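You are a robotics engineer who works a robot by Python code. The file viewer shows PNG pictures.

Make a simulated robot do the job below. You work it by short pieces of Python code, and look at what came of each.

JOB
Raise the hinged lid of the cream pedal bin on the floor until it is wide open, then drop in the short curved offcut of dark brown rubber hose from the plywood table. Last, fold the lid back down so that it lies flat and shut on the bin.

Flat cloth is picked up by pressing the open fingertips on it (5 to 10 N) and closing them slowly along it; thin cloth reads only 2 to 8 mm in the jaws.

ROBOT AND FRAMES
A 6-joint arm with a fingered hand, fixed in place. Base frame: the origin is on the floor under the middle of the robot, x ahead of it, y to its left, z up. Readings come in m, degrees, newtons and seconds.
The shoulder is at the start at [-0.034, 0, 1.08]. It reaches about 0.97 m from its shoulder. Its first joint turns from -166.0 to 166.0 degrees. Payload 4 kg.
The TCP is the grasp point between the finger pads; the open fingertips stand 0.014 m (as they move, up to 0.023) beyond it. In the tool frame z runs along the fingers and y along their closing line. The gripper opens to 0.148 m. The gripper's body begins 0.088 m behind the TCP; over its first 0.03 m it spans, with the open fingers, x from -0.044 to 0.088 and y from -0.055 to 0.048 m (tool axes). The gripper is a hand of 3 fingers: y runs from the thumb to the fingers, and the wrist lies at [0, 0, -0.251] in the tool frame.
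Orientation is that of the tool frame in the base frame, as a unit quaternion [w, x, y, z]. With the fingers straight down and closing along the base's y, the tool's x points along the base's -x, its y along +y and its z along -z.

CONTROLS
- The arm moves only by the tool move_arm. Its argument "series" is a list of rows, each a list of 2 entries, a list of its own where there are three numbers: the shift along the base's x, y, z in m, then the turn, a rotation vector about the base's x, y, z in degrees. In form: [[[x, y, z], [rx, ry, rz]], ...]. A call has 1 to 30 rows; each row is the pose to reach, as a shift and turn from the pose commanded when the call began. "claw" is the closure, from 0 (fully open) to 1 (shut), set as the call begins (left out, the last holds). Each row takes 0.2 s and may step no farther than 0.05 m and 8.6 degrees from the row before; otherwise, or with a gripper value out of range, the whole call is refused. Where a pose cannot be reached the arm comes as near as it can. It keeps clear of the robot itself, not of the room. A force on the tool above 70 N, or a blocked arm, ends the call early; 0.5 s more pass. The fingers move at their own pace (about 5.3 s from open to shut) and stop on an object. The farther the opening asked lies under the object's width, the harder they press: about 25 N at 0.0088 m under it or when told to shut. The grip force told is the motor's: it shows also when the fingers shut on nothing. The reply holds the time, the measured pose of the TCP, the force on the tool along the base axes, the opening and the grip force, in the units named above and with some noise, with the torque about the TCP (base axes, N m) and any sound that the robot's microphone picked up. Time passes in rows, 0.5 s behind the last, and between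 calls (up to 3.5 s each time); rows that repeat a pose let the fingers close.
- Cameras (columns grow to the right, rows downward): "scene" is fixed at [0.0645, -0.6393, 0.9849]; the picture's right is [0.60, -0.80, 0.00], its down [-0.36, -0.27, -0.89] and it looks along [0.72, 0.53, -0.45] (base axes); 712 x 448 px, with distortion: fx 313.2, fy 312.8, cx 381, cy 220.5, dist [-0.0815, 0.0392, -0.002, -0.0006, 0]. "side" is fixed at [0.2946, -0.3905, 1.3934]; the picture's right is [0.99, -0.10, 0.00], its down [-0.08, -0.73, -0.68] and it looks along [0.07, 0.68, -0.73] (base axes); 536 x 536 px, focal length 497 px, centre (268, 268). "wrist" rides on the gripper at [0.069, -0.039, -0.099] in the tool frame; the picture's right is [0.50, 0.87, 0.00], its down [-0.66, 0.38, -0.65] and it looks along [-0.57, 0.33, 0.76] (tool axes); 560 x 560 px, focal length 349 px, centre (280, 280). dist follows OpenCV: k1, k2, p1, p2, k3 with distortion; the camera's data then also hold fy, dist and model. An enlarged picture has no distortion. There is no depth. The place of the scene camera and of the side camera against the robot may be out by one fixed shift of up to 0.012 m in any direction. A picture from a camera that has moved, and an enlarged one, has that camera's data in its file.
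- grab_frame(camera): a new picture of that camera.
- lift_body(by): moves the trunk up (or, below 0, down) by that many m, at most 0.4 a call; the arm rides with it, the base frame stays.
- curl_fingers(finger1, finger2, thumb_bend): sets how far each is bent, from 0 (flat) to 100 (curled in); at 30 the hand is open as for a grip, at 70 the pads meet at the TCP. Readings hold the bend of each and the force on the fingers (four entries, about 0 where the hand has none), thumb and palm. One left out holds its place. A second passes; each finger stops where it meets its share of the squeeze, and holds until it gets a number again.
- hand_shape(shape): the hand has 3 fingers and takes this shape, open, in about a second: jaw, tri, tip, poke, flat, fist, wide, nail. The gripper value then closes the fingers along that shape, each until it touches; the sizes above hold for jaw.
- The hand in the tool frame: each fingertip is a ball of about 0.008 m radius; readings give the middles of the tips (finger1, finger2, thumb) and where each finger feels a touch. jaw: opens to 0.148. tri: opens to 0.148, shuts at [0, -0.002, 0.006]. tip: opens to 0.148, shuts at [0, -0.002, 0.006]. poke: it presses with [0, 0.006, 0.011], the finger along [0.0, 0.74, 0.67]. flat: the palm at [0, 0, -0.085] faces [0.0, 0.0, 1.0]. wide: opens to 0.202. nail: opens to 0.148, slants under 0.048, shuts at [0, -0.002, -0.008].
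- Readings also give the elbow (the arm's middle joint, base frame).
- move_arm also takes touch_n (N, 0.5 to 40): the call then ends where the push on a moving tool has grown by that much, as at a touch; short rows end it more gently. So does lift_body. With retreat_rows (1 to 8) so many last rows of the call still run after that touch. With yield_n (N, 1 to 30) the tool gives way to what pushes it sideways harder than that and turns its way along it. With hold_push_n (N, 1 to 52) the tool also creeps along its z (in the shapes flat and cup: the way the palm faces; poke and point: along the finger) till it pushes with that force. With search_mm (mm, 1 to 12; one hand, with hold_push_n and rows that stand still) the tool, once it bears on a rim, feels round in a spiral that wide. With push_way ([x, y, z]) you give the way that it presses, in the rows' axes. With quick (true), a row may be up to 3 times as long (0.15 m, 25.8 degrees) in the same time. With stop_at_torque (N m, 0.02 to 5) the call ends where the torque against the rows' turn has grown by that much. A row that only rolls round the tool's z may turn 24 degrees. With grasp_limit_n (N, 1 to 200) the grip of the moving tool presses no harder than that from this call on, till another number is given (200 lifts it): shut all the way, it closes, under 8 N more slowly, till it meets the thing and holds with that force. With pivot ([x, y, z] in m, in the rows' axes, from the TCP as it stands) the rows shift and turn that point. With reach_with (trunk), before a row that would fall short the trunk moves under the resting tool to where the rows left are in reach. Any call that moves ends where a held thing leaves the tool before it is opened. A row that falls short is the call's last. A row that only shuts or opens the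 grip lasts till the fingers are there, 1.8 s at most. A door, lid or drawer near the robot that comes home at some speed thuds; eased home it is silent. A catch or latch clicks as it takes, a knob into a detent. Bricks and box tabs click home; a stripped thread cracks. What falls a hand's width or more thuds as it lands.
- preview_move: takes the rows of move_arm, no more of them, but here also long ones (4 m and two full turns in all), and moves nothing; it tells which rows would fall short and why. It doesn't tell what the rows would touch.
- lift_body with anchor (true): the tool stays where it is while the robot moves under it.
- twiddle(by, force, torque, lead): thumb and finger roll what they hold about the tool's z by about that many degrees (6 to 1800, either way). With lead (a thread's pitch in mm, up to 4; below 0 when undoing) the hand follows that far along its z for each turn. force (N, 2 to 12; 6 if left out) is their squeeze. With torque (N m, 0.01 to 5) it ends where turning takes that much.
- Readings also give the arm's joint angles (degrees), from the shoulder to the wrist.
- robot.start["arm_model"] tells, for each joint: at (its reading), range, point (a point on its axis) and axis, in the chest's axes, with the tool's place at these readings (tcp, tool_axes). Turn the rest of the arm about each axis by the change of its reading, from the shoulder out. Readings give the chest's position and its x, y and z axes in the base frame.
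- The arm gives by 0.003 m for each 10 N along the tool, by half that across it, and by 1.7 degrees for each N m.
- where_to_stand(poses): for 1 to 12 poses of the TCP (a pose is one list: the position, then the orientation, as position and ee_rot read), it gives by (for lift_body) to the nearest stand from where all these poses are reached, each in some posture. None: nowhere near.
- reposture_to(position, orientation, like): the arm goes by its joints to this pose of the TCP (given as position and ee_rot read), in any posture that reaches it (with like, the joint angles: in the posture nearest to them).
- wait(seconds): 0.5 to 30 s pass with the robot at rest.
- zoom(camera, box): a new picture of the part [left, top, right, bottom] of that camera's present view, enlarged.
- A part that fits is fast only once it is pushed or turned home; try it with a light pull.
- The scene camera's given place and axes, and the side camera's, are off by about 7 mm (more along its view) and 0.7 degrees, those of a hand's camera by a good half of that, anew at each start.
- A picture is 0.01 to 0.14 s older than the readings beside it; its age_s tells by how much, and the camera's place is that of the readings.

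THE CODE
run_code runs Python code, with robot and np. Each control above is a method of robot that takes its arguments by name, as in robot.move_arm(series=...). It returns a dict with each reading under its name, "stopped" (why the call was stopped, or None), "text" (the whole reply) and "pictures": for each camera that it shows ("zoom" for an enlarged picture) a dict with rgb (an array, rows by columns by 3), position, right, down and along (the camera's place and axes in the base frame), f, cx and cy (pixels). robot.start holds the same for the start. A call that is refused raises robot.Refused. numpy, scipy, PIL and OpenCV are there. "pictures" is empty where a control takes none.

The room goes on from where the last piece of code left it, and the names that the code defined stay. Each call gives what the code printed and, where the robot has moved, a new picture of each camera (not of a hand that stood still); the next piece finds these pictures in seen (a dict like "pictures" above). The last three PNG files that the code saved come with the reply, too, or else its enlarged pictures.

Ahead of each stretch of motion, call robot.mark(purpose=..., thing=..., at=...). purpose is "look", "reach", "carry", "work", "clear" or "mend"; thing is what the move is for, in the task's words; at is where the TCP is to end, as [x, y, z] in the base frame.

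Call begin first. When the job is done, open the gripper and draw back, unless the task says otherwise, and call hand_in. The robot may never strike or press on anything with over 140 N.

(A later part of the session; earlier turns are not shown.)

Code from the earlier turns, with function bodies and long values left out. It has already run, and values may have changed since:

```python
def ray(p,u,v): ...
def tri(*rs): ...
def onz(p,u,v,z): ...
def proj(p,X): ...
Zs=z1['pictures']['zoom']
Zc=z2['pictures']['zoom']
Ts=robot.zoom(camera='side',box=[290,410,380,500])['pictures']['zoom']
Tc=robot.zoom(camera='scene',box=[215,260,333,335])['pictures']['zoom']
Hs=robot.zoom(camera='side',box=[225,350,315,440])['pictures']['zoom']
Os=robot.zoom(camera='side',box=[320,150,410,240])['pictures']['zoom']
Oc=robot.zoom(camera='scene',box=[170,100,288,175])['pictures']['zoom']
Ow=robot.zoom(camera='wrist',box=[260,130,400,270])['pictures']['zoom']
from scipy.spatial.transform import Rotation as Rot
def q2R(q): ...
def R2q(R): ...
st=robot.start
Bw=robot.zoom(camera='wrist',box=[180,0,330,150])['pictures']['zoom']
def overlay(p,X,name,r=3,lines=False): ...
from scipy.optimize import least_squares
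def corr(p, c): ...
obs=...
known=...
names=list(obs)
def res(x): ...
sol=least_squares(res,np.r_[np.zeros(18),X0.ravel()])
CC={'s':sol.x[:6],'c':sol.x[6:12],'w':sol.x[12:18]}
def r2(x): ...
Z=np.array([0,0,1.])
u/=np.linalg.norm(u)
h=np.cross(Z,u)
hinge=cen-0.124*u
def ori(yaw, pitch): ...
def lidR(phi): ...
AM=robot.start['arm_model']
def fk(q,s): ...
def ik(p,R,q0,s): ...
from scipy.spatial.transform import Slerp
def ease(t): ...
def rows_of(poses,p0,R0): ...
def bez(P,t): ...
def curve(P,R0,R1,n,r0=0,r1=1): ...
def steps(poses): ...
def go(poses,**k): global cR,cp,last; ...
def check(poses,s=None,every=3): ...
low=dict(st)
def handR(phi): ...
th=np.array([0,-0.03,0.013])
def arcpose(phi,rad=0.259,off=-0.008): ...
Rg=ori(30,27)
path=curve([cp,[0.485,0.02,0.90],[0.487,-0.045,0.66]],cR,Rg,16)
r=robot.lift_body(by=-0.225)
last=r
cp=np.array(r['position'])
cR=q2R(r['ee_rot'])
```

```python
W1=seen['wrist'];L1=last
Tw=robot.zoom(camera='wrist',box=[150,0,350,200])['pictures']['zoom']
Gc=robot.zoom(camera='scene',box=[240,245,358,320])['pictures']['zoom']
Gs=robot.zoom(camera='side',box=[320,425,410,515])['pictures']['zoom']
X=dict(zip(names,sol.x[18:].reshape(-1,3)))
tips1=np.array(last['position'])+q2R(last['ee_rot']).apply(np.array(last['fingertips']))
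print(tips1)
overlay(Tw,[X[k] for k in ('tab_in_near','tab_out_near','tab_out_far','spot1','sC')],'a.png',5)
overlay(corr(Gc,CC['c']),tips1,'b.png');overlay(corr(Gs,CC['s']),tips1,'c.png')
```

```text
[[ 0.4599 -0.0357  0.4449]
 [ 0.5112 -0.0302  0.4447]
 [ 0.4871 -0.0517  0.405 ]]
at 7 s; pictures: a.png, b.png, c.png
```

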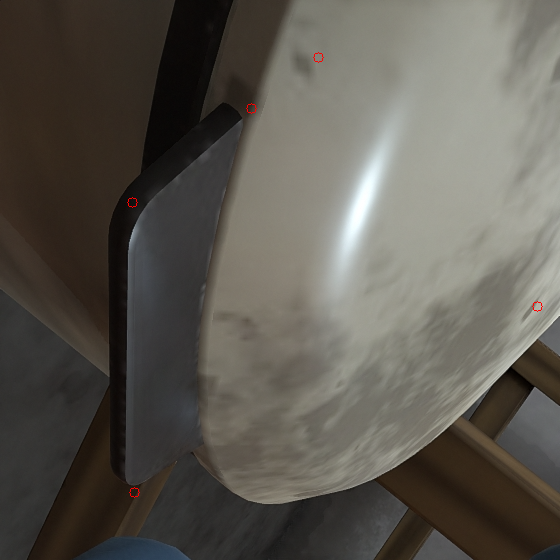

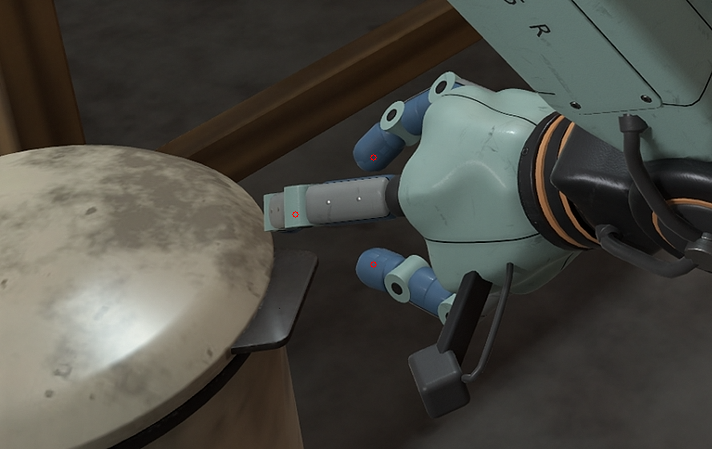

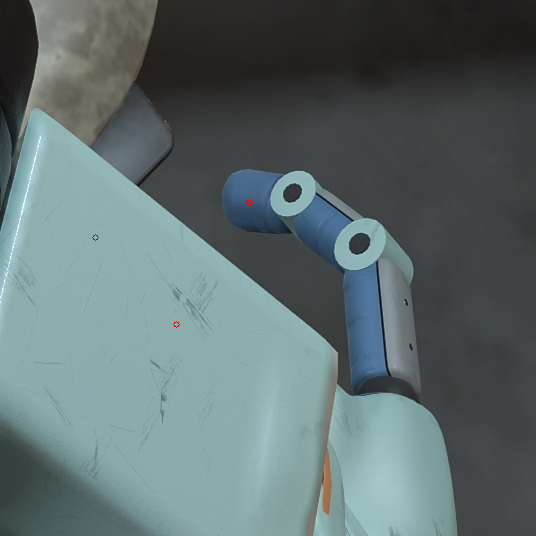

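```python
obs['tab_in_near'].append(('w',Tw,241,118));obs['spot1'].append(('w',Tw,303,63));obs['sC'].append(('w',Tw,528,313))
obs['tab_out_near'].append(('w',Tw,131,208));obs['tab_out_far'].append(('w',Tw,125,489))
known+= [(tips1[1],[('s',Gs,247,201),('c',Gc,370,157)]),(tips1[2],[('c',Gc,372,266)])]
sol=least_squares(res,sol.x,loss='soft_l1')
CC={'s':sol.x[:6],'c':sol.x[6:12],'w':sol.x[12:18]};print(CC,sol.cost)
X=dict(zip(names,sol.x[18:].reshape(-1,3)))
Zs_,Zc_,Bw_,Ts_,Tc_,Hs_,Tw_=corr(Zs,CC['s']),corr(Zc,CC['c']),corr(Bw,CC['w']),corr(Ts,CC['s']),corr(Tc,CC['c']),corr(Hs,CC['s']),corr(Tw,CC['w'])
edge=[(Zs_,93,190),(Zs_,419,190),(Zs_,250,346),(Zs_,150,309),(Zs_,110,254),(Zs_,300,341),(Zs_,410,250),(Zc_,198,150),(Zc_,270,200),(Zc_,330,192),(Zc_,380,172),(Zc_,443,90),(Zc_,220,188),(Bw_,290,163),(Bw_,120,98),(Bw_,450,103),(Tw_,236,0),(Tw_,203,115)]
s2=least_squares(r2,[.39,.11,.37,.12]);print('lid',s2.x,s2.fun)
c0=s2.x[:3]
B=np.stack([u,h,Z])
for k in X: print(k,X[k],B@(X[k]-c0))
for uv in [(106,207),(232,105),(243,112),(116,216)]: print('hinge',B@(onz(Hs_,*uv,X['hinge'][2])-c0))
print('lower edge of tab', [B@(onz(Tw_,*uv,X['tab_in_near'][2]-0.003)-c0) for uv in [(108,300),(110,440)]],[B@(onz(Tw_,*uv,X['tab_in_near'][2])-c0) for uv in [(128,300),(126,440)]])
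Kc=robot.zoom(camera='scene',box=[180,280,240,318])['pictures']['zoom']
```

```text
{'s': array([ 0.0015, -0.0025,  0.0059, -0.0046, -0.0002,  0.0036]), 'c': array([ 0.0028,  0.0085,  0.0053, -0.0001,  0.0026, -0.0034]), 'w': array([ 0.0002,  0.0003, -0.0007, -0.0019, -0.    , -0.0032])} 8.178739272156797
lid [0.3995 0.1254 0.3478 0.1258] [-0.0004  0.0011 -0.0003  0.0008 -0.0017 -0.0007  0.0011  0.0007  0.0002
 -0.0002  0.0003 -0.0001  0.0009 -0.0015 -0.0003  0.0003 -0.0001 -0.0001]
tab_in_near [0.4407 0.0048 0.3556] [ 0.1216 -0.0382  0.0078]
tab_out_near [ 0.4588 -0.0119  0.355 ] [ 0.1458 -0.0335  0.0072]
tab_out_far [0.5131 0.0282 0.3552] [0.1456 0.034  0.0074]
spot1 [0.4294 0.0057 0.3604] [ 0.1142 -0.0468  0.0126]
sA [0.3562 0.1388 0.3872] [-0.0364 -0.0271  0.0394]
sB [0.3826 0.0968 0.3893] [ 0.0131 -0.0306  0.0415]
sC [0.4421 0.1147 0.3882] [0.0339 0.028  0.0404]
sD [0.2896 0.1172 0.3671] [-0.0584 -0.0935  0.0193]
sE [0.3204 0.0594 0.3727] [ 0.0063 -0.1029  0.0249]
ped [0.473  0.0208 0.049 ] [ 0.1278 -0.0027 -0.2988]
hinge [0.2989 0.2009 0.3574] [-0.1204 -0.0364  0.0096]
sF [0.4193 0.2242 0.3723] [-0.0679  0.0744  0.0245]
sG [0.4314 0.2292 0.3695] [-0.0648  0.0871  0.0217]
disc [0.7872 0.7452 0.7966] [-0.27    0.6793  0.4488]
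gear [0.9143 0.78   0.7814] [-0.2228  0.8024  0.4336]
piston [0.8871 0.6461 0.7987] [-0.1309  0.7012  0.4509]
hole1 [0.9892 0.7807 0.7977] [-0.1791  0.8632  0.4499]
hole2 [1.0367 0.768  0.7929] [-0.1407  0.8939  0.4451]
brush [0.8176 0.4876 0.7673] [-0.0444  0.5513  0.4195]
hose_end [0.5449 0.2917 0.7678] [-0.048   0.2156  0.42  ]
corner_in [0.4882 0.3068 0.7609] [-0.0937  0.1789  0.4131]
corner_bot [0.4805 0.3004 0.7313] [-0.0931  0.1688  0.3835]
hinge [-0.1223 -0.0358  0.0096]
hinge [-0.123   0.0311  0.0096]
hinge [-0.1176  0.0322  0.0096]
hinge [-0.1167 -0.0355  0.0096]
lower edge of tab [array([ 0.1481, -0.0158,  0.0048]), array([0.1475, 0.0193, 0.0048])] [array([ 0.1466, -0.0172,  0.0078]), array([0.1462, 0.0175, 0.0078])]
at 7 s; pictures: 040_zoom.png
```

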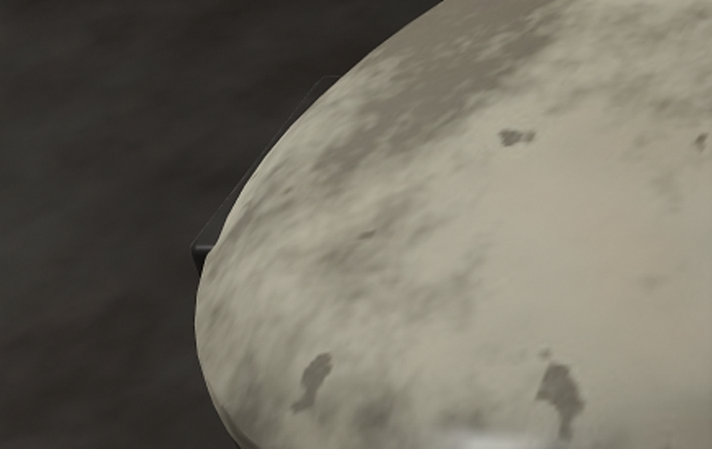

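```python
Kc_=corr(Kc,CC['c'])
for a,b in (((106,207),(192,246)),((232,105),(323,76))):
    x,e=tri(ray(Hs_,*a),ray(Kc_,*b));print(x,B@(x-c0),e)
hinge=np.array([*(c0-0.124*u)[:2],0.351])
prof_r=np.array([0,.033,.045,.075,.102,.11,.1234,.126,.126,0]);prof_z=np.array([.391,.3893,.3877,.382,.3725,.368,.3604,.355,.348,.348])
tt=np.linspace(0,9,600);PR=np.interp(tt,range(10),prof_r);PZ=np.interp(tt,range(10),prof_z)
def tipsT(rad): return np.array([[.866*rad,.5*rad,.006],[-.866*rad,.5*rad,.006],[0,-rad,.0065]])
def radof(claw): return 0.082-0.075*claw
def inlid(p,phi):
    q=hinge+lidR(-phi).apply(p-hinge);a=B@(q-c0);return np.array([a[0],a[1],q[2]])
def clear(p,phi):
    a=inlid(p,phi);r=np.hypot(a[0],a[1])
    dl=np.min(np.hypot(PR-r,PZ-a[2]))
    dt=np.linalg.norm(np.maximum(np.abs(a-[.133,0,.3538])-[.0135,.034,.0017],0))
    return round(dl*1000-8),round(dt*1000-8)
def P(r,hh,z): return np.array([*(c0+r*u+hh*h)[:2],z])
R0=ori(27,25)*Rot.from_rotvec([0,0,np.radians(12)])
cl0=0.64;T=tipsT(radof(cl0))
pg=P(.137,0,.338)-R0.apply(T[2])
pre=P(.160,-0.004,.338)-R0.apply(T[2])
path=curve([cp,P(.20,-0.02,.345)-R0.apply(T[2]),P(.185,-0.012,.335)-R0.apply(T[2]),pg],cR,R0,12,0,0.7)
for p,R in path: print(inlid(p+R.apply(T[2]),0),[clear(p+R.apply(t),0) for t in T])
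check(path)
R90=lidR(90)*ori(0,0)
sl=Slerp([0,1],Rot.concatenate([R0,R90]))
def handR(phi): return sl(float(np.clip(phi/90,0,1))) if phi<=90 else lidR((phi-90)*0.7)*R90
def arcpose(phi,claw,r=0.1355):
    R=handR(phi);return hinge+lidR(phi).apply(P(r,0,.344)-hinge)-R.apply(tipsT(radof(claw))[2]),R
for phi in range(0,111,10):
    p,R=arcpose(phi,cl0);print(phi,[inlid(p+R.apply(t),phi).round(3) for t in T],[clear(p+R.apply(t),phi) for t in T])
check([arcpose(p,cl0) for p in range(0,111,10)],None,1)
```

```text
[0.2982 0.2021 0.3587] [-0.1218 -0.0363  0.0109] [np.float64(8.438814658395287e-05), np.float64(8.438814658395649e-05)]
[0.3516 0.2415 0.3598] [-0.122   0.0301  0.012 ] [np.float64(6.373856230908216e-05), np.float64(6.373856230916584e-05)]
[ 0.197  -0.0343  0.3979] [(88, 83), (100, 91), (77, 58)]
[ 0.1975 -0.0317  0.3893] [(81, 75), (94, 84), (74, 53)]
[ 0.1974 -0.0281  0.3779] [(72, 64), (86, 74), (69, 48)]
[ 0.1959 -0.024   0.366 ] [(62, 53), (79, 64), (64, 43)]
[ 0.1924 -0.02    0.3554] [(52, 43), (71, 54), (59, 38)]
[ 0.1864 -0.0161  0.3473] [(43, 35), (63, 44), (53, 32)]
[ 0.178  -0.0123  0.3418] [(34, 29), (54, 34), (45, 25)]
[ 0.1679 -0.0088  0.3389] [(26, 26), (45, 25), (35, 17)]
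[ 0.1571 -0.0054  0.3377] [(19, 25), (35, 18), (25, 10)]
[ 0.1471 -0.0026  0.3376] [(14, 25), (27, 15), (16, 7)]
[ 0.1398 -0.0007  0.3378] [(11, 26), (22, 16), (9, 6)]
[0.137 0.    0.338] [(10, 27), (20, 16), (7, 6)]
0 [ 0.488 -0.044  0.431] [  24.   77.    0.   58.   54.   86. -155.] 0.0
3 [ 0.498 -0.037  0.399] [  23.   85.    0.   45.   54.   89. -146.] 0.0
6 [ 0.5   -0.016  0.375] [  21.   91.    0.   37.   55.   90. -138.] 0.0
9 [0.49  0.015 0.37 ] [  19.   88.    0.   46.   57.   86. -141.] 0.0
11 [0.486 0.024 0.371] [  18.   87.    0.   49.   57.   84. -143.] 0.0
steps (np.float64(0.01294912615541413), np.float64(1.9485646705581696))
0 [array([ 0.107, -0.006,  0.395]), array([0.137, 0.043, 0.384]), array([0.136, 0.   , 0.344])] [(15, 34), (23, 22), (2, 0)]
10 [array([ 0.109, -0.007,  0.396]), array([0.136, 0.044, 0.383]), array([0.136, 0.   , 0.344])] [(17, 34), (22, 22), (2, 0)]
20 [array([ 0.112, -0.009,  0.397]), array([0.135, 0.044, 0.383]), array([ 0.135, -0.   ,  0.344])] [(19, 35), (22, 22), (2, 0)]
30 [array([ 0.116, -0.011,  0.398]), array([0.134, 0.043, 0.384]), array([0.136, 0.   , 0.344])] [(22, 35), (21, 22), (2, 0)]
40 [array([ 0.119, -0.013,  0.399]), array([0.133, 0.042, 0.385]), array([ 0.135, -0.   ,  0.344])] [(24, 35), (22, 23), (2, 0)]
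50 [array([ 0.123, -0.016,  0.399]), array([0.133, 0.04 , 0.387]), array([0.136, 0.   , 0.344])] [(26, 36), (22, 24), (2, 0)]
60 [array([ 0.126, -0.019,  0.399]), array([0.133, 0.038, 0.389]), array([0.136, 0.   , 0.344])] [(27, 35), (24, 25), (2, 0)]
70 [array([ 0.13 , -0.023,  0.398]), array([0.133, 0.036, 0.391]), array([0.136, 0.   , 0.344])] [(29, 35), (26, 27), (2, 0)]
80 [array([ 0.133, -0.026,  0.397]), array([0.134, 0.033, 0.393]), array([0.136, 0.   , 0.344])] [(30, 33), (28, 29), (2, 0)]
90 [array([ 0.136, -0.029,  0.395]), array([0.136, 0.029, 0.395]), array([0.136, 0.   , 0.344])] [(30, 31), (30, 31), (2, 0)]
100 [array([ 0.139, -0.029,  0.395]), array([0.139, 0.029, 0.395]), array([0.136, 0.   , 0.344])] [(31, 31), (31, 31), (2, 0)]
110 [array([ 0.141, -0.029,  0.395]), array([0.141, 0.029, 0.395]), array([ 0.135, -0.   ,  0.344])] [(32, 31), (32, 31), (2, 0)]
0 [0.485 0.025 0.377] [  18.   85.    0.   51.   57.   84. -143.] 0.0
1 [0.481 0.032 0.421] [  17.   72.    0.   67.   54.   76. -148.] 0.0
2 [0.472 0.044 0.463] [  14.   61.    0.   80.   51.   68. -151.] 0.0
3 [0.458 0.061 0.503] [  11.   51.    0.   91.   48.   60. -152.] 0.0
4 [0.44  0.084 0.538] [   6.   41.    0.  101.   45.   52. -150.] 0.0
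5 [0.419 0.111 0.568] [   0.   33.    0.  109.   41.   44. -146.] 0.0
6 [0.394 0.142 0.591] [  -7.   25.    0.  116.   34.   36. -137.] 0.0
7 [0.367 0.176 0.607] [ -17.   20.    0.  121.   22.   30. -122.] 0.0
8 [0.339 0.211 0.616] [-27.  18.   0. 123.   2.  26. -98.] 0.0
9 [0.31  0.247 0.617] [-38.  19.   0. 124. -19.  28. -72.] 0.0
10 [0.283 0.284 0.61 ] [-49.  22.   0. 122. -34.  32. -48.] 0.0
11 [0.257 0.319 0.595] [-58.  29.   0. 118. -42.  39. -32.] 0.0
steps (np.float64(0.09055132656812734), np.float64(11.020248802466682))
at 7 s; pictures: none, as the robot has not moved
```

```python
robot.mark(purpose='reach',thing='tab of the hinged lid of the cream pedal bin',at=list(map(float,pg)))
go(path)
Gc=robot.zoom(camera='scene',box=[240,260,358,335])['pictures']['zoom']
Tw2=robot.zoom(camera='wrist',box=[130,110,370,350])['pictures']['zoom']
```

```text
time_s: 9.5
position: [0.4851, 0.0241, 0.3712]
ee_rot: [-0.097, 0.021, 0.844, 0.527]
wrist_force: [-0.1, -0.3, 0.3]
moment: [0.04, 0.02, 0.01]
grip_width: 0.0442
grip_force: 0.0
shape: jaw
bend: [58.0, 58.0, 58.0]
finger forces: [0.1, 0.0, 0.0, 0.0, 0.0, 0.0]
fingertips: [[0.0256, 0.0146, 0.0057], [-0.026, 0.0145, 0.0056], [0.0002, -0.0295, 0.0069]]
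joint angles: [18.1, 86.1, 0.0, 50.3, 57.5, 83.7, -143.1]
elbow: [0.3291, -0.1166, 0.758]
joints allow a turn about the tool's z of: [310.0, -30.0]
trunk travel left (down, up): [-0.007, 0.31]
chest position: [-0.0419, 0.0006, 0.8628]
chest axes: [[0.97, 0.0, -0.2432], [0.0, 1.0, 0.0], [0.2432, 0.0, 0.97]]
aim [0.4863 0.0242 0.3709] [-0.0993  0.0199  0.8432  0.528 ]
at 10 s; pictures: scene, wrist, side, 042_zoom.png, 043_zoom.png
```

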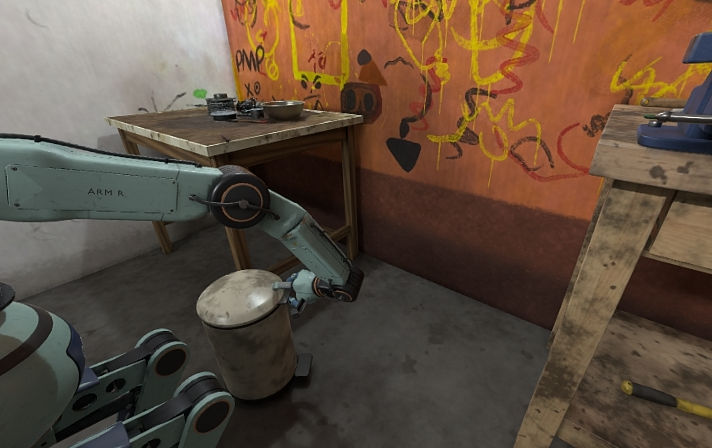

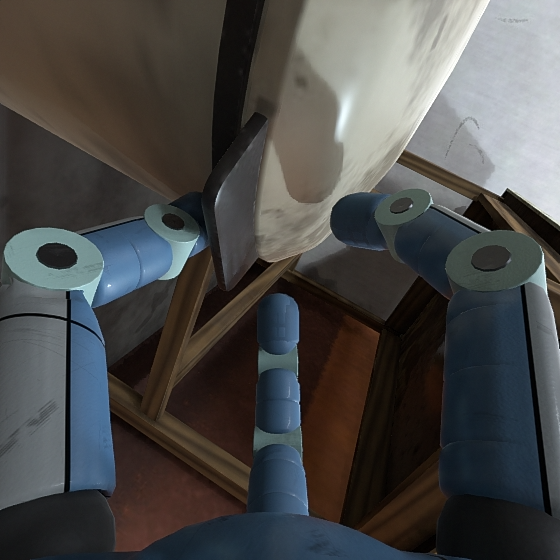

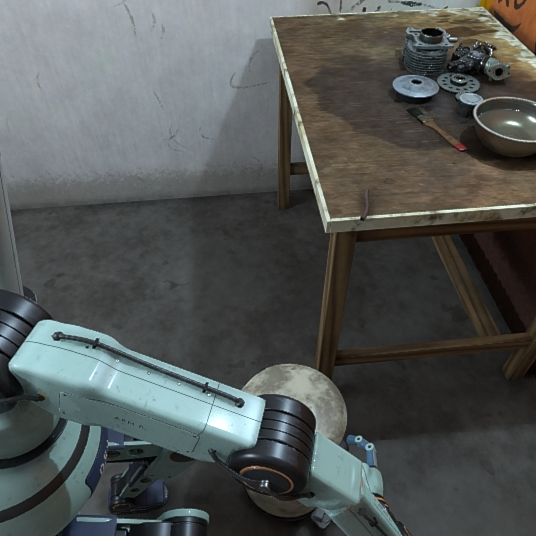

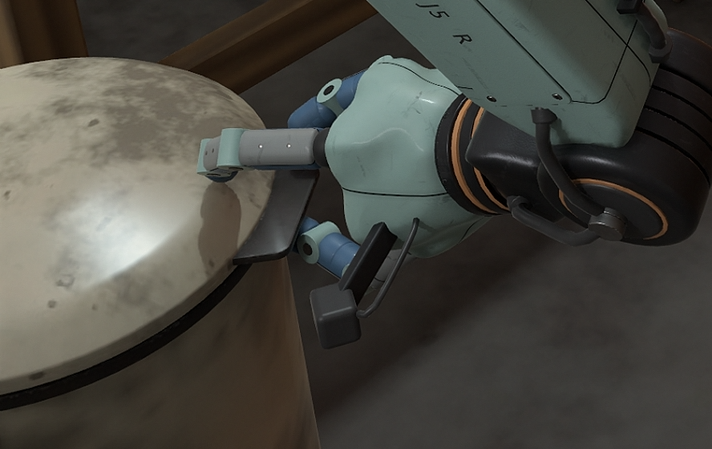

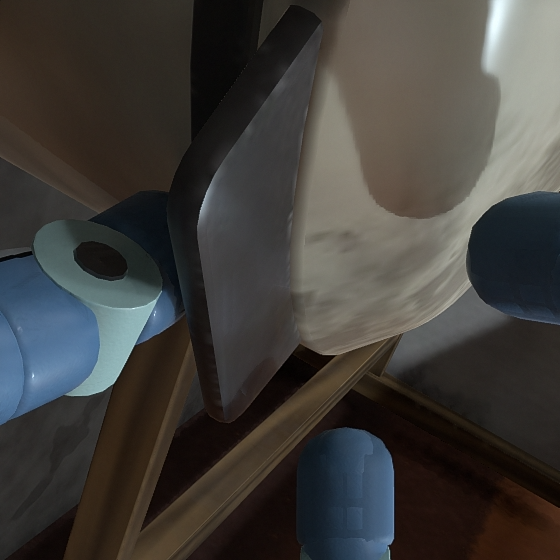

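```python
hinge=np.array([*(c0-0.124*u)[:2],0.351])
robot.mark(purpose='work',thing='hinged lid of the cream pedal bin',at=list(map(float,arcpose(95,0.78)[0])))
n=14
path=[arcpose(-1.3+46.3*ease(t),0.70,0.1368-0.0018*min(1,3*ease(t))) for t in np.arange(1,n+1)/n]
print(steps(path))
go(path)
Gc=robot.zoom(camera='scene',box=[150,195,350,345])['pictures']['zoom']
Tw2=robot.zoom(camera='wrist',box=[130,90,390,350])['pictures']['zoom']
```

```text
(np.float64(0.022309482443908495), np.float64(4.0886448630898515))
time_s: 12.7
position: [0.4319, 0.0944, 0.5513]
ee_rot: [-0.051, -0.153, 0.947, 0.279]
wrist_force: [-0.3, -0.3, 0.1]
moment: [0.0, 0.01, 0.01]
grip_width: 0.0445
grip_force: 0.0
shape: jaw
bend: [58.0, 58.0, 58.0]
finger forces: [0.0, 0.1, 0.0, 0.0, 0.8, 0.0]
fingertips: [[0.0256, 0.0146, 0.0057], [-0.026, 0.0145, 0.0056], [0.0002, -0.0295, 0.0069]]
touch: [-, -, [0.0022, -0.0238, 0.0037]]
joint angles: [4.0, 37.1, 0.0, 104.9, 43.7, 47.9, -149.2]
elbow: [0.3032, -0.0173, 1.0612]
joints allow a turn about the tool's z of: [320.0, -20.0]
trunk travel left (down, up): [-0.007, 0.31]
chest position: [-0.0419, 0.0006, 0.8628]
chest axes: [[0.97, 0.0, -0.2432], [0.0, 1.0, 0.0], [0.2432, 0.0, 0.97]]
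aim [0.4309 0.094  0.5507] [-0.0524 -0.1539  0.9465  0.2787]
at 13 s; pictures: scene, wrist, side, 046_zoom.png, 047_zoom.png
```

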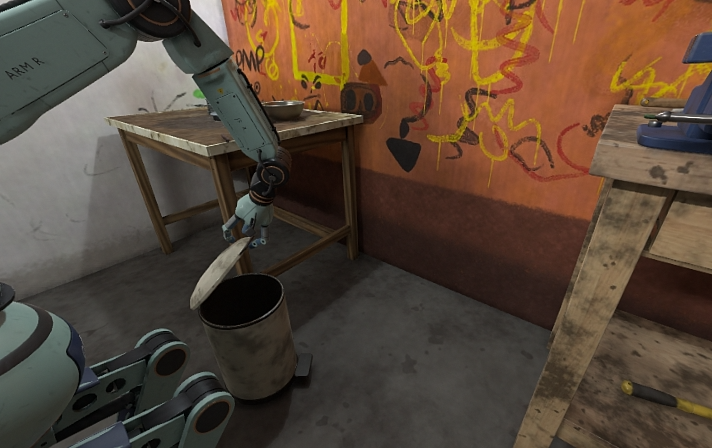

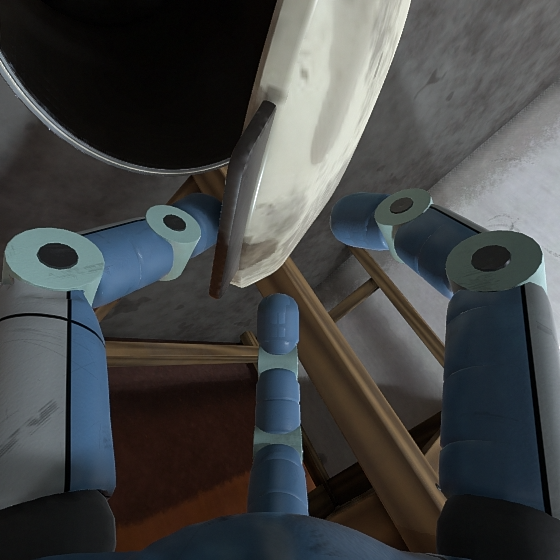

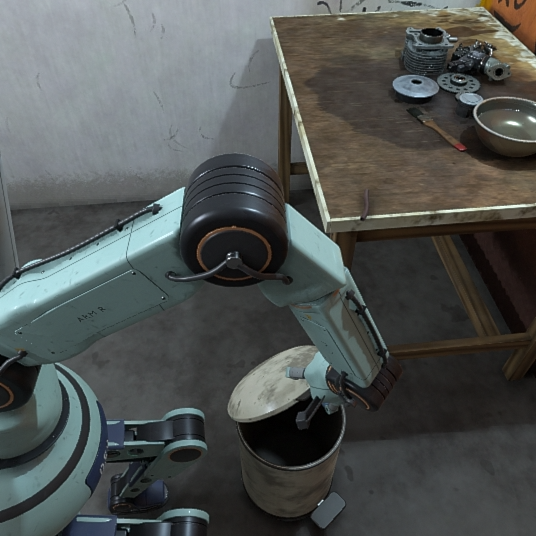

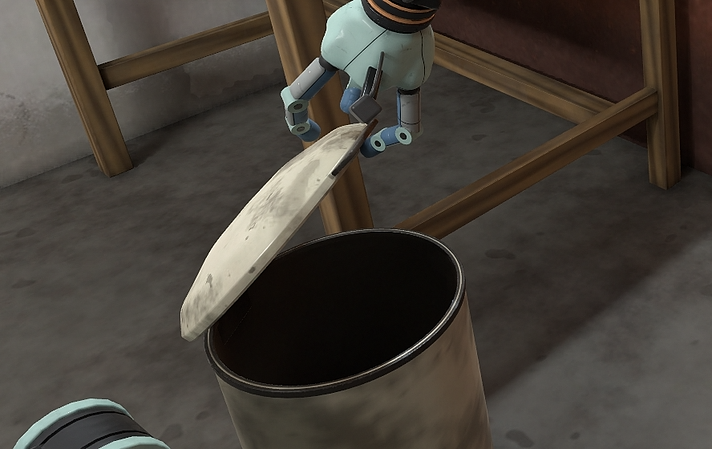

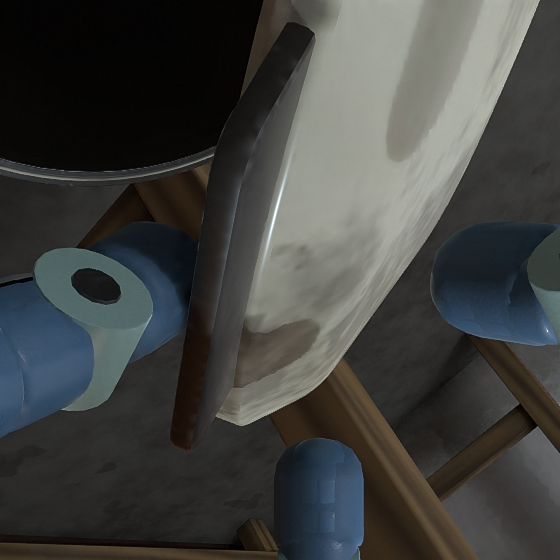

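```python
def lidpts(phi,hg=None):
    hg=hinge if hg is None else hg
    L=[P(.1216,-.0345,.3555),P(.1216,-.0345,.3522),P(.142,-.0345,.3555),P(.1465,-.029,.3555),P(.1465,0,.3555),P(.1465,.029,.3555),P(.1465,.029,.3522),P(.1465,0,.3522),P(.1216,.0345,.3555)]
    L+=[P(.1258*np.cos(a),.1258*np.sin(a),.348) for a in np.radians(np.arange(0,360,15))]
    return hg+lidR(phi).apply(np.array(L)-hg)
overlay(corr(Tw2,CC['w']),lidpts(45),'a.png');overlay(corr(Gc,CC['c']),lidpts(45),'b.png',2)
x,e=tri(ray(corr(Tw2,CC['w']),314,34),ray(corr(Gc,CC['c']),330,173));print(inlid(x,45),e)
print('thumb',inlid(np.array(last['position'])+q2R(last['ee_rot']).apply(last['fingertips'][2]),45))
```

```text
[ 0.1188 -0.0391  0.3559] [np.float64(0.0004439900995846874), np.float64(0.00044399009958462615)]
thumb [0.1352 0.0009 0.3442]
at 13 s; pictures: a.png, b.png
```

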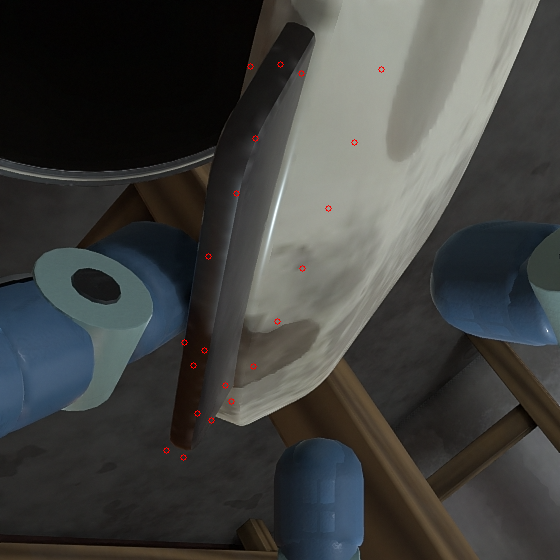

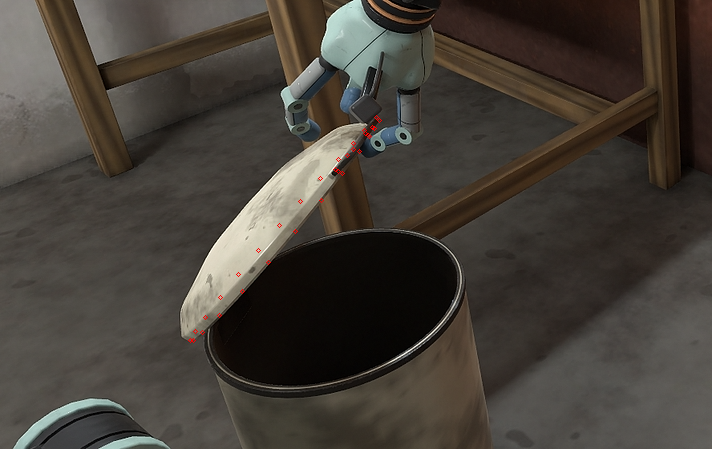

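```python
hinge_old=hinge.copy();hinge=np.array([*(c0-0.124*u)[:2],0.3475])
n=13
d0=cp-arcpose(45,0.70,0.135)[0]
path=[]
for t in np.arange(1,n+1)/n:
    p,R=arcpose(45+43*ease(t),0.70+0.08*ease(t),0.135);path.append((p+d0*max(0,1-3*t),R))
print(steps(path))
go(path,claw=0.78)
Gc=robot.zoom(camera='scene',box=[100,185,330,345])['pictures']['zoom']
Tw2=robot.zoom(camera='wrist',box=[130,90,390,350])['pictures']['zoom']
```

```text
(np.float64(0.022082551680958684), np.float64(4.109212249530898))
time_s: 15.7
position: [0.3205, 0.2345, 0.6122]
ee_rot: [-0.001, -0.304, 0.953, 0.012]
wrist_force: [-0.3, 0.1, 0.6]
moment: [0.01, 0.01, -0.02]
grip_width: 0.0316
grip_force: 0.1
shape: jaw
bend: [62.0, 61.0, 61.0]
finger forces: [0.0, 0.0, 0.1, 0.0, 0.1, 0.0]
fingertips: [[0.0209, 0.0125, 0.0066], [-0.0214, 0.0127, 0.0062], [-0.0003, -0.0243, 0.0061]]
joint angles: [-35.3, 18.8, 0.0, 124.1, -15.5, 26.1, -77.1]
elbow: [0.193, 0.0952, 1.1584]
joints allow a turn about the tool's z of: [250.0, -90.0]
trunk travel left (down, up): [-0.007, 0.31]
chest position: [-0.0419, 0.0006, 0.8628]
chest axes: [[0.97, 0.0, -0.2432], [0.0, 1.0, 0.0], [0.2432, 0.0, 0.97]]
aim [0.32   0.2342 0.6133] [-0.0024 -0.3051  0.9522  0.0126]
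at 16 s; pictures: scene, wrist, side, 050_zoom.png, 051_zoom.png
```

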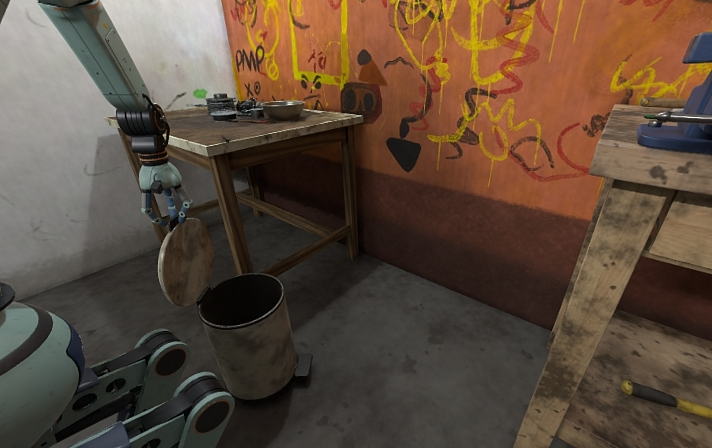

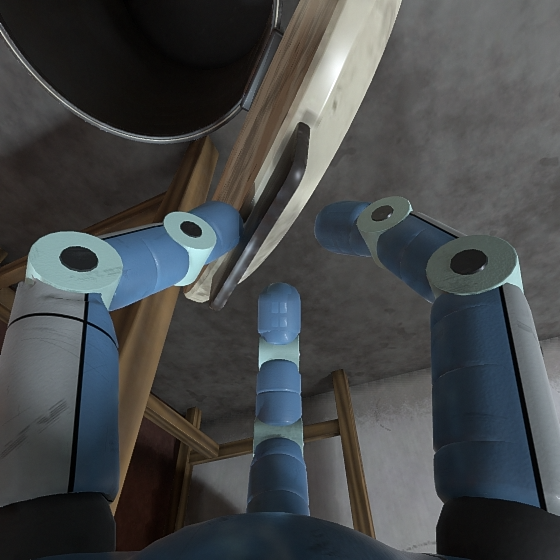

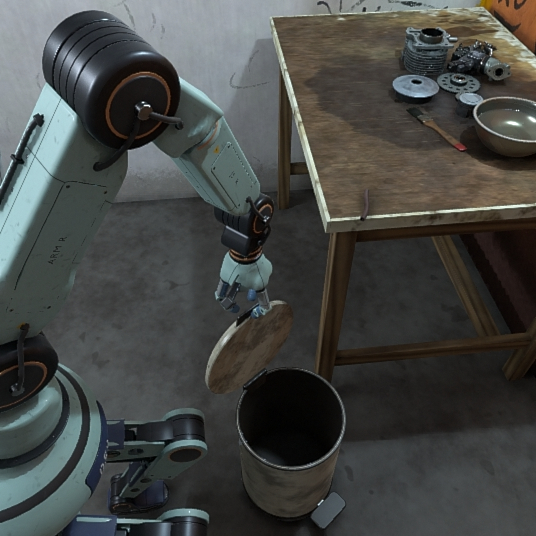

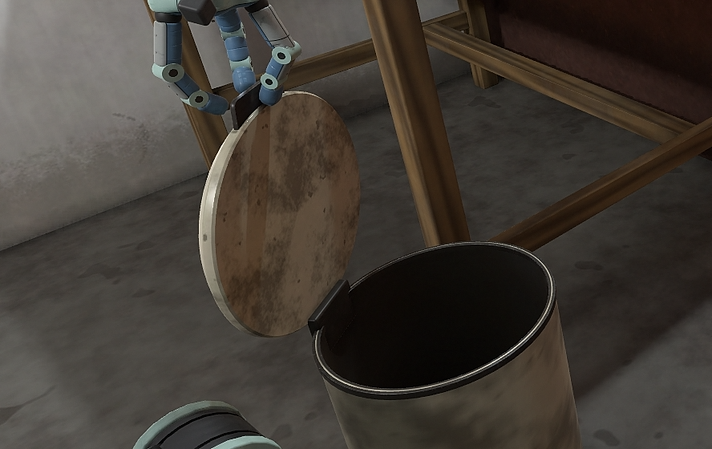

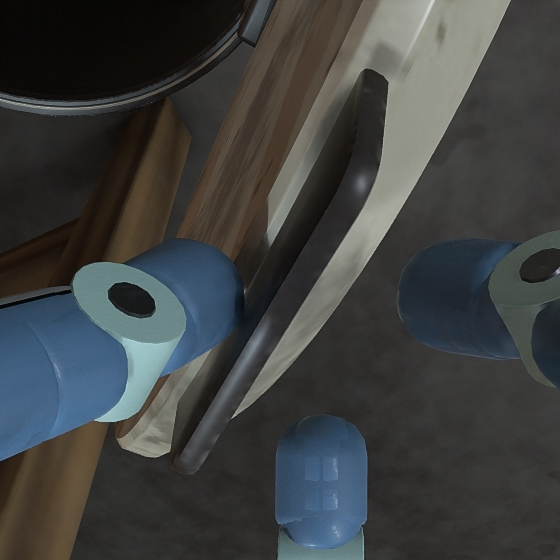

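```python
n=12
path=[arcpose(88+12*t,0.78,0.135) for t in np.arange(1,n+1)/n]
print(steps(path))
go(path,touch_n=1.2)
Gc=robot.zoom(camera='scene',box=[100,185,330,345])['pictures']['zoom']
Tw2=robot.zoom(camera='wrist',box=[130,90,390,350])['pictures']['zoom']
```

```text
(np.float64(0.004619258430144052), np.float64(0.8298501068314575))
time_s: 17.8
position: [0.303, 0.2562, 0.6114]
ee_rot: [0.009, -0.312, 0.95, -0.026]
wrist_force: [0.6, -0.6, -1.4]
moment: [-0.05, 0.01, 0.0]
grip_width: 0.032
grip_force: 0.0
shape: jaw
bend: [62.0, 61.0, 61.0]
finger forces: [0.0, 0.0, 0.2, 0.1, 0.6, 0.0]
fingertips: [[0.0209, 0.0125, 0.0066], [-0.0214, 0.0127, 0.0062], [-0.0001, -0.0248, 0.0056]]
touch: [-, -, [-0.0002, -0.0182, 0.0056]]
joint angles: [-41.9, 20.3, 0.0, 123.8, -27.1, 28.3, -61.1]
elbow: [0.1874, 0.1133, 1.1548]
joints allow a turn about the tool's z of: [230.0, -110.0]
trunk travel left (down, up): [-0.008, 0.308]
chest position: [-0.0419, 0.0006, 0.8628]
chest axes: [[0.97, 0.0, -0.2432], [0.0, 1.0, 0.0001], [0.2432, -0.0001, 0.97]]
stopped in row 8: the force on the tool changed by as much as was asked; the commanded pose now lies on the row's line, as far along as the tool got
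aim [0.303  0.2562 0.6114] [ 0.009  -0.3119  0.9497 -0.026 ]
at 18 s; pictures: scene, wrist, side, 054_zoom.png, 055_zoom.png
```

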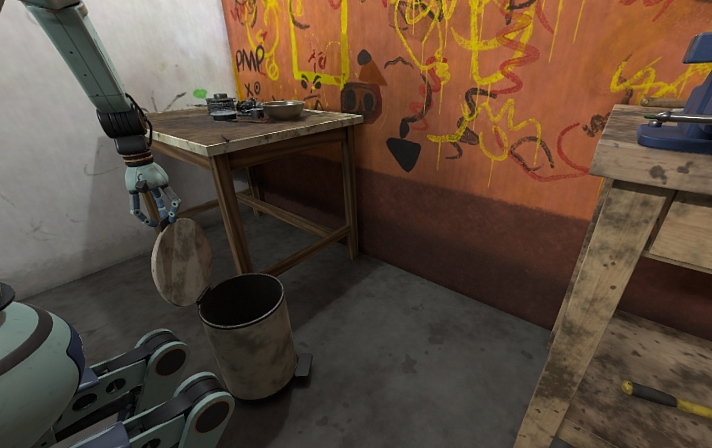

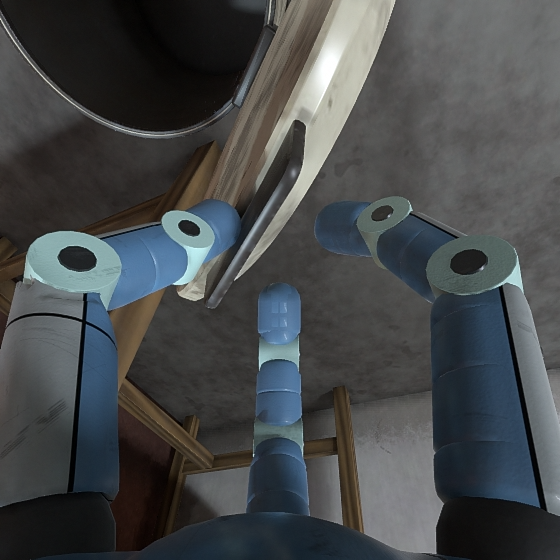

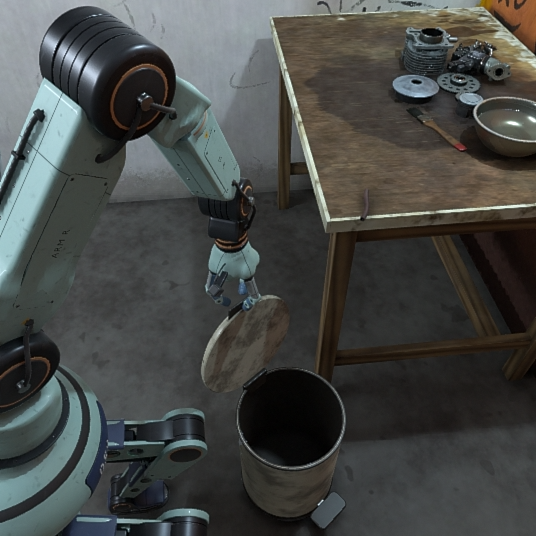

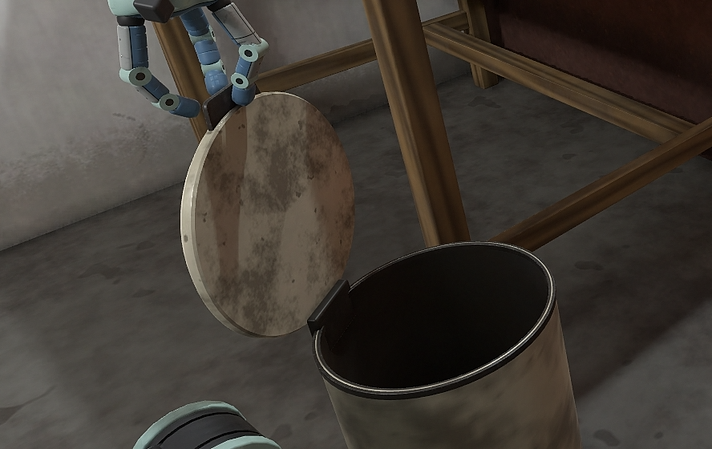

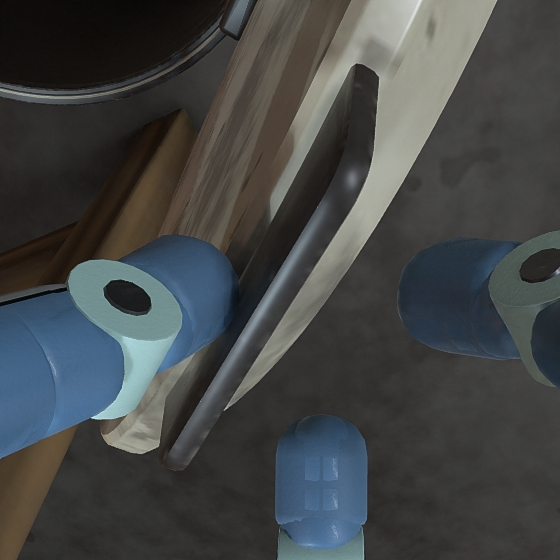

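```python
r=robot.wait(seconds=0.6);print(r['text'])
th_w=np.array(r['position'])+q2R(r['ee_rot']).apply(r['fingertips'][2])
for phi in (93,94,95):print(phi,inlid(th_w,phi))
x,e=tri(ray(corr(Tw2,CC['w']),378,77),ray(corr(Gc,CC['c']),208,131));print(x,inlid(x,94),e)
Os2=robot.zoom(camera='side',box=[325,160,405,240])['pictures']['zoom']
Oc2=robot.zoom(camera='scene',box=[200,122,256,157])['pictures']['zoom']
Os_,Oc_,Ow_=corr(Os,CC['s']),corr(Oc,CC['c']),corr(Ow,CC['w'])
side_line=np.array([(251,410),(262,392),(272,370),(278,345),(279,320),(277,295),(276,270),(277,250),(278,239)],float)
wr_line=np.array([(199,296),(212,325),(232,358),(255,387),(283,413),(312,437),(340,461),(362,483),(380,502)],float)
tt=np.linspace(0,8,400);SL=np.stack([np.interp(tt,range(9),side_line[:,i]) for i in (0,1)],1)
for i,w in enumerate(wr_line):
    z=0.7678+0.0037*i/8
    print(onz(Ow_,*w,z),onz(Os_,*side_line[i],z))
print('dia',np.linalg.norm(onz(Os_,262,320,.77)-onz(Os_,295,320,.77)),np.linalg.norm(onz(Ow_,182,306,.768)-onz(Ow_,217,287,.768)))
HP=np.array([onz(Ow_,*w,0.7678+0.0037*i/8) for i,w in enumerate(wr_line)])
overlay(corr(Oc2,CC['c']),HP,'a.png');overlay(corr(Os2,CC['s']),HP,'b.png');overlay(corr(Gc,CC['c']),lidpts(94),'c.png',2)
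```

```text
time_s: 18.4
position: [0.3032, 0.256, 0.6114]
ee_rot: [0.01, -0.312, 0.95, -0.031]
wrist_force: [0.1, -0.4, 0.1]
mean force: [-0.19, -0.57, -0.46]
moment: [-0.01, 0.0, 0.03]
grip_width: 0.0331
grip_force: 0.1
shape: jaw
bend: [62.0, 61.0, 61.0]
finger forces: [0.1, 0.0, 0.0, 0.0, 0.5, 0.1]
fingertips: [[0.0209, 0.0125, 0.0066], [-0.0214, 0.0127, 0.0062], [-0.0001, -0.0248, 0.0056]]
touch: [-, -, [0.0008, -0.0169, 0.0056]]
joint angles: [-42.2, 20.4, 0.0, 123.7, -28.1, 28.6, -59.9]
elbow: [0.1874, 0.1133, 1.1548]
trunk travel left (down, up): [-0.008, 0.308]
chest position: [-0.0418, 0.0005, 0.8628]
chest axes: [[0.97, 0.0, -0.2432], [0.0, 1.0, 0.0001], [0.2432, -0.0001, 0.97]]
93 [ 0.1363 -0.0002  0.347 ]
94 [ 0.1362 -0.0002  0.3425]
95 [ 0.1361 -0.0002  0.3379]
[0.2779 0.2186 0.5921] [ 0.1216 -0.0429  0.3535] [np.float64(5.4945112821847395e-05), np.float64(5.494511282182619e-05)]
[0.5449 0.2917 0.7678] [0.5453 0.2923 0.7678]
[0.55   0.299  0.7683] [0.5506 0.2998 0.7683]
[0.5553 0.3088 0.7687] [0.5561 0.3093 0.7687]
[0.5594 0.3189 0.7692] [0.5607 0.3205 0.7692]
[0.5621 0.3299 0.7697] [0.5638 0.3321 0.7697]
[0.5643 0.3411 0.7701] [0.566  0.344  0.7701]
[0.5666 0.3523 0.7706] [0.5686 0.356  0.7706]
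[0.5693 0.3619 0.771 ] [0.5712 0.3656 0.771 ]
[0.5718 0.37   0.7715] [0.5727 0.3707 0.7715]
dia 0.010668897332311428 0.010154088356862136
at 18 s; pictures: scene, wrist, side, a.png, b.png, c.png
```

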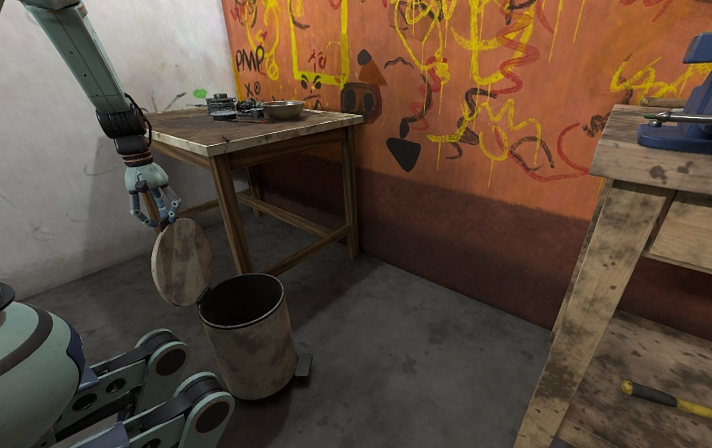

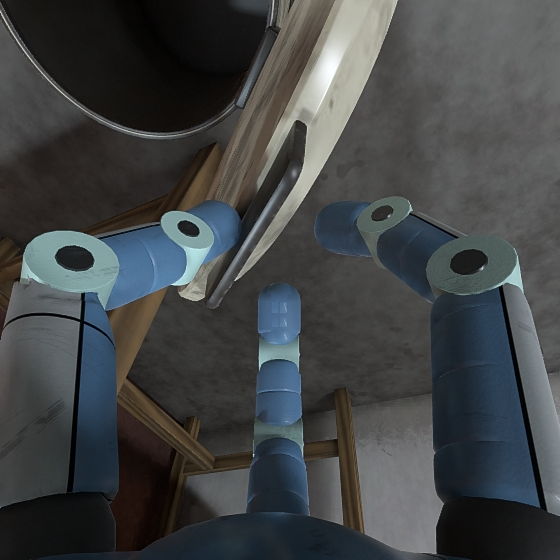

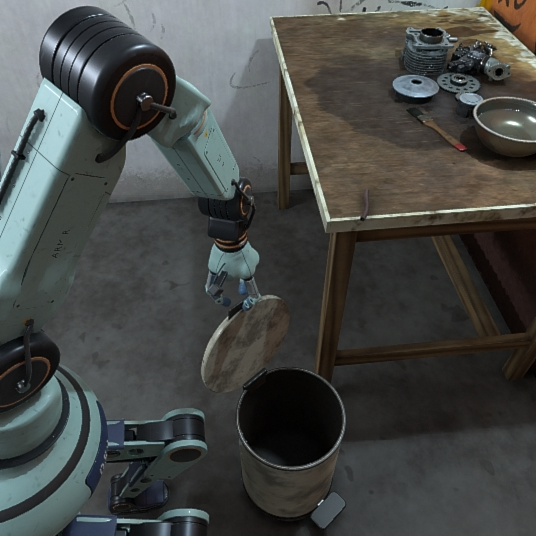

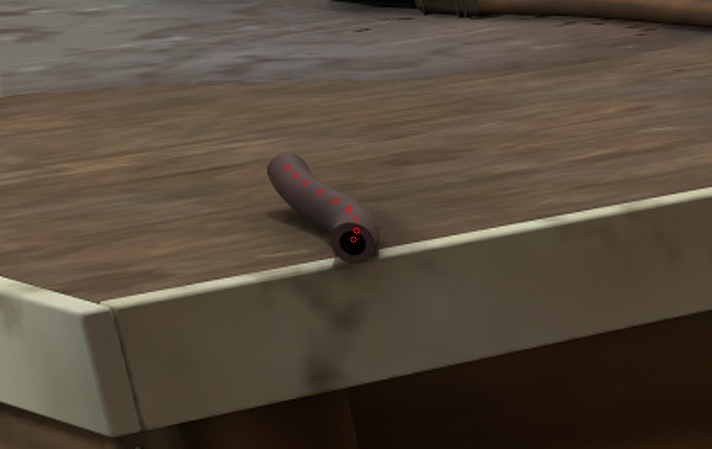

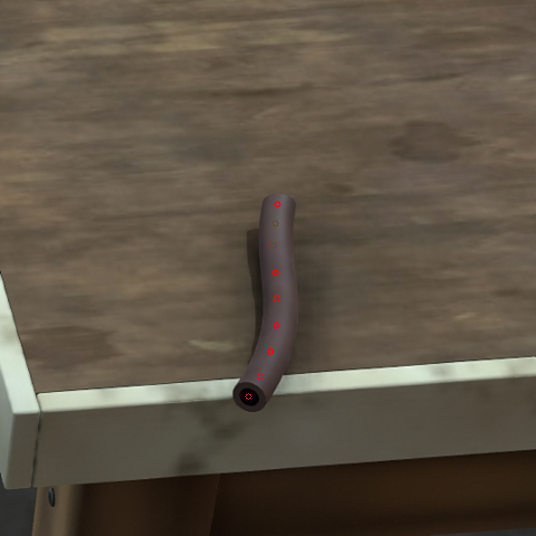

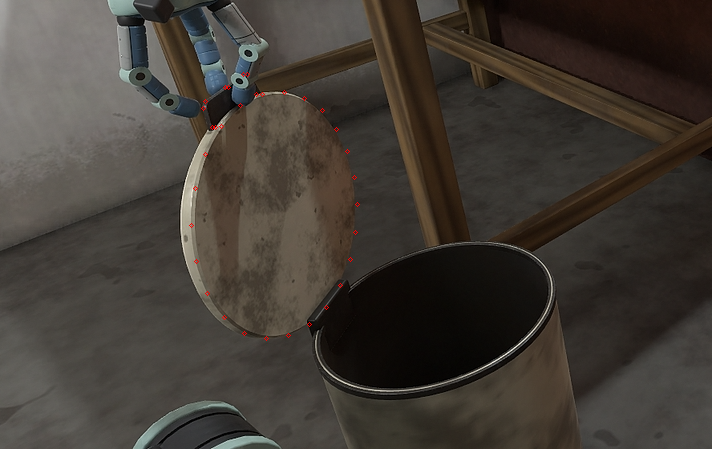

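```python
cR=q2R(r['ee_rot']);cp=np.array(r['position'])
p_open,R_open=cp.copy(),cR
yh=np.array([-0.965,0.262,0]);yh/=np.linalg.norm(yh)
Rh=Rot.from_matrix(np.stack([np.cross(yh,-Z),yh,-Z],1))
hc=np.array([0.5622,0.331,0.768])
ph=hc+0.0045*yh;ph[2]=0.761+0.0155
sl2=Slerp([0,1],Rot.concatenate([cR,Rh]))
ctrl=[cp,cp+0.012*u+[0,0,.06],np.array([0.31,0.245,0.86]),np.array([0.50,0.31,0.91]),ph+[0,0,.05]]
path=curve(ctrl,cR,Rh,19,0.15,0.95)
T=tipsT(0.0245)
for p,R in path: print(p,[clear(p+R.apply(t),93.6) for t in T])
check(path)
```

```text
[0.3034 0.2557 0.6134] [(18, 17), (18, 17), (4, 0)]
[0.3041 0.2549 0.6195] [(21, 16), (21, 16), (10, 1)]
[0.3051 0.2537 0.6306] [(29, 15), (29, 15), (21, 6)]
[0.307  0.2525 0.6474] [(42, 23), (43, 23), (38, 21)]
[0.3103 0.2519 0.67  ] [(62, 41), (63, 42), (61, 42)]
[0.3162 0.2522 0.6979] [(88, 67), (90, 68), (89, 70)]
[0.326  0.2541 0.7294] [(119, 98), (122, 98), (121, 101)]
[0.3407 0.2579 0.7621] [(151, 131), (156, 132), (156, 134)]
[0.3607 0.2639 0.7934] [(183, 162), (189, 165), (190, 168)]
[0.3857 0.272  0.8207] [(213, 190), (221, 197), (223, 200)]
[0.4144 0.2815 0.8417] [(240, 217), (249, 227), (252, 230)]
[0.4447 0.2918 0.8553] [(262, 239), (273, 251), (277, 257)]
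[0.4743 0.3021 0.8613] [(278, 257), (290, 271), (295, 278)]
[0.501  0.3115 0.8603] [(289, 270), (301, 285), (308, 294)]
[0.5229 0.3193 0.8542] [(294, 278), (307, 294), (316, 305)]
[0.5392 0.3252 0.8453] [(295, 282), (308, 299), (318, 310)]
[0.55   0.3292 0.8361] [(293, 283), (307, 300), (318, 313)]
[0.556  0.3315 0.8291] [(291, 282), (305, 300), (316, 313)]
[0.5579 0.3322 0.8265] [(290, 282), (304, 299), (316, 313)]
0 [0.303 0.256 0.613] [-42.  20.   0. 124. -28.  29. -60.] 0.0
3 [0.307 0.253 0.647] [-42.  15.   0. 123. -24.  34. -65.] 0.0
6 [0.326 0.254 0.729] [-42.   7.   0. 117. -17.  46. -80.] 0.0
9 [0.386 0.272 0.821] [-40.   8.   0.  99. -12.  63. -99.] 0.0
12 [0.474 0.302 0.861] [ -37.   20.    0.   72.  -10.   77. -117.] 0.0
15 [0.539 0.325 0.845] [ -34.   33.    0.   50.   -8.   85. -129.] 0.0
18 [0.558 0.332 0.826] [ -34.   38.    0.   44.   -8.   86. -131.] 0.0
steps (np.float64(0.037813541838200924), np.float64(3.805670361021749))
at 18 s; pictures: none, as the robot has not moved
```

```python
robot.mark(purpose='reach',thing='short curved offcut of dark brown rubber hose',at=list(map(float,ph)))
go(path,claw=0.62)
Tw3=robot.zoom(camera='wrist',box=[150,60,410,320])['pictures']['zoom']
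Gc=robot.zoom(camera='scene',box=[170,85,288,160])['pictures']['zoom']
Gs=robot.zoom(camera='side',box=[315,135,415,235])['pictures']['zoom']
tips2=np.array(last['position'])+q2R(last['ee_rot']).apply(np.array(last['fingertips']));print(tips2)
overlay(corr(Tw3,CC['w']),HP,'a.png');overlay(corr(Gc,CC['c']),tips2,'b.png');overlay(corr(Gs,CC['s']),tips2,'c.png')
```

```text
time_s: 22.5
position: [0.5577, 0.3308, 0.8269]
ee_rot: [-0.003, -0.606, 0.795, 0.002]
wrist_force: [0.4, 0.4, 0.6]
moment: [-0.02, 0.0, 0.02]
grip_width: 0.0566
grip_force: 0.1
shape: jaw
bend: [55.0, 55.0, 54.0]
finger forces: [0.0, 0.0, 0.1, 0.0, 0.0, 0.1]
fingertips: [[0.0326, 0.0183, 0.0061], [-0.0309, 0.0179, 0.006], [0.0002, -0.036, 0.0065]]
joint angles: [-33.5, 38.7, 0.0, 43.3, -7.6, 86.5, -131.5]
elbow: [0.2643, 0.1478, 1.0649]
joints allow a turn about the tool's z of: [300.0, -40.0]
trunk travel left (down, up): [-0.008, 0.308]
chest position: [-0.0418, 0.0007, 0.8628]
chest axes: [[0.97, 0.0, -0.2432], [0.0, 1.0, -0.0001], [0.2432, 0.0001, 0.97]]
aim [0.5579 0.3322 0.8265] [ 0.     -0.6074  0.7944 -0.    ]
[[0.5314 0.3042 0.821 ]
 [0.5486 0.3653 0.8209]
 [0.5923 0.3211 0.8202]]
at 23 s; pictures: scene, wrist, side, a.png, b.png, c.png
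```

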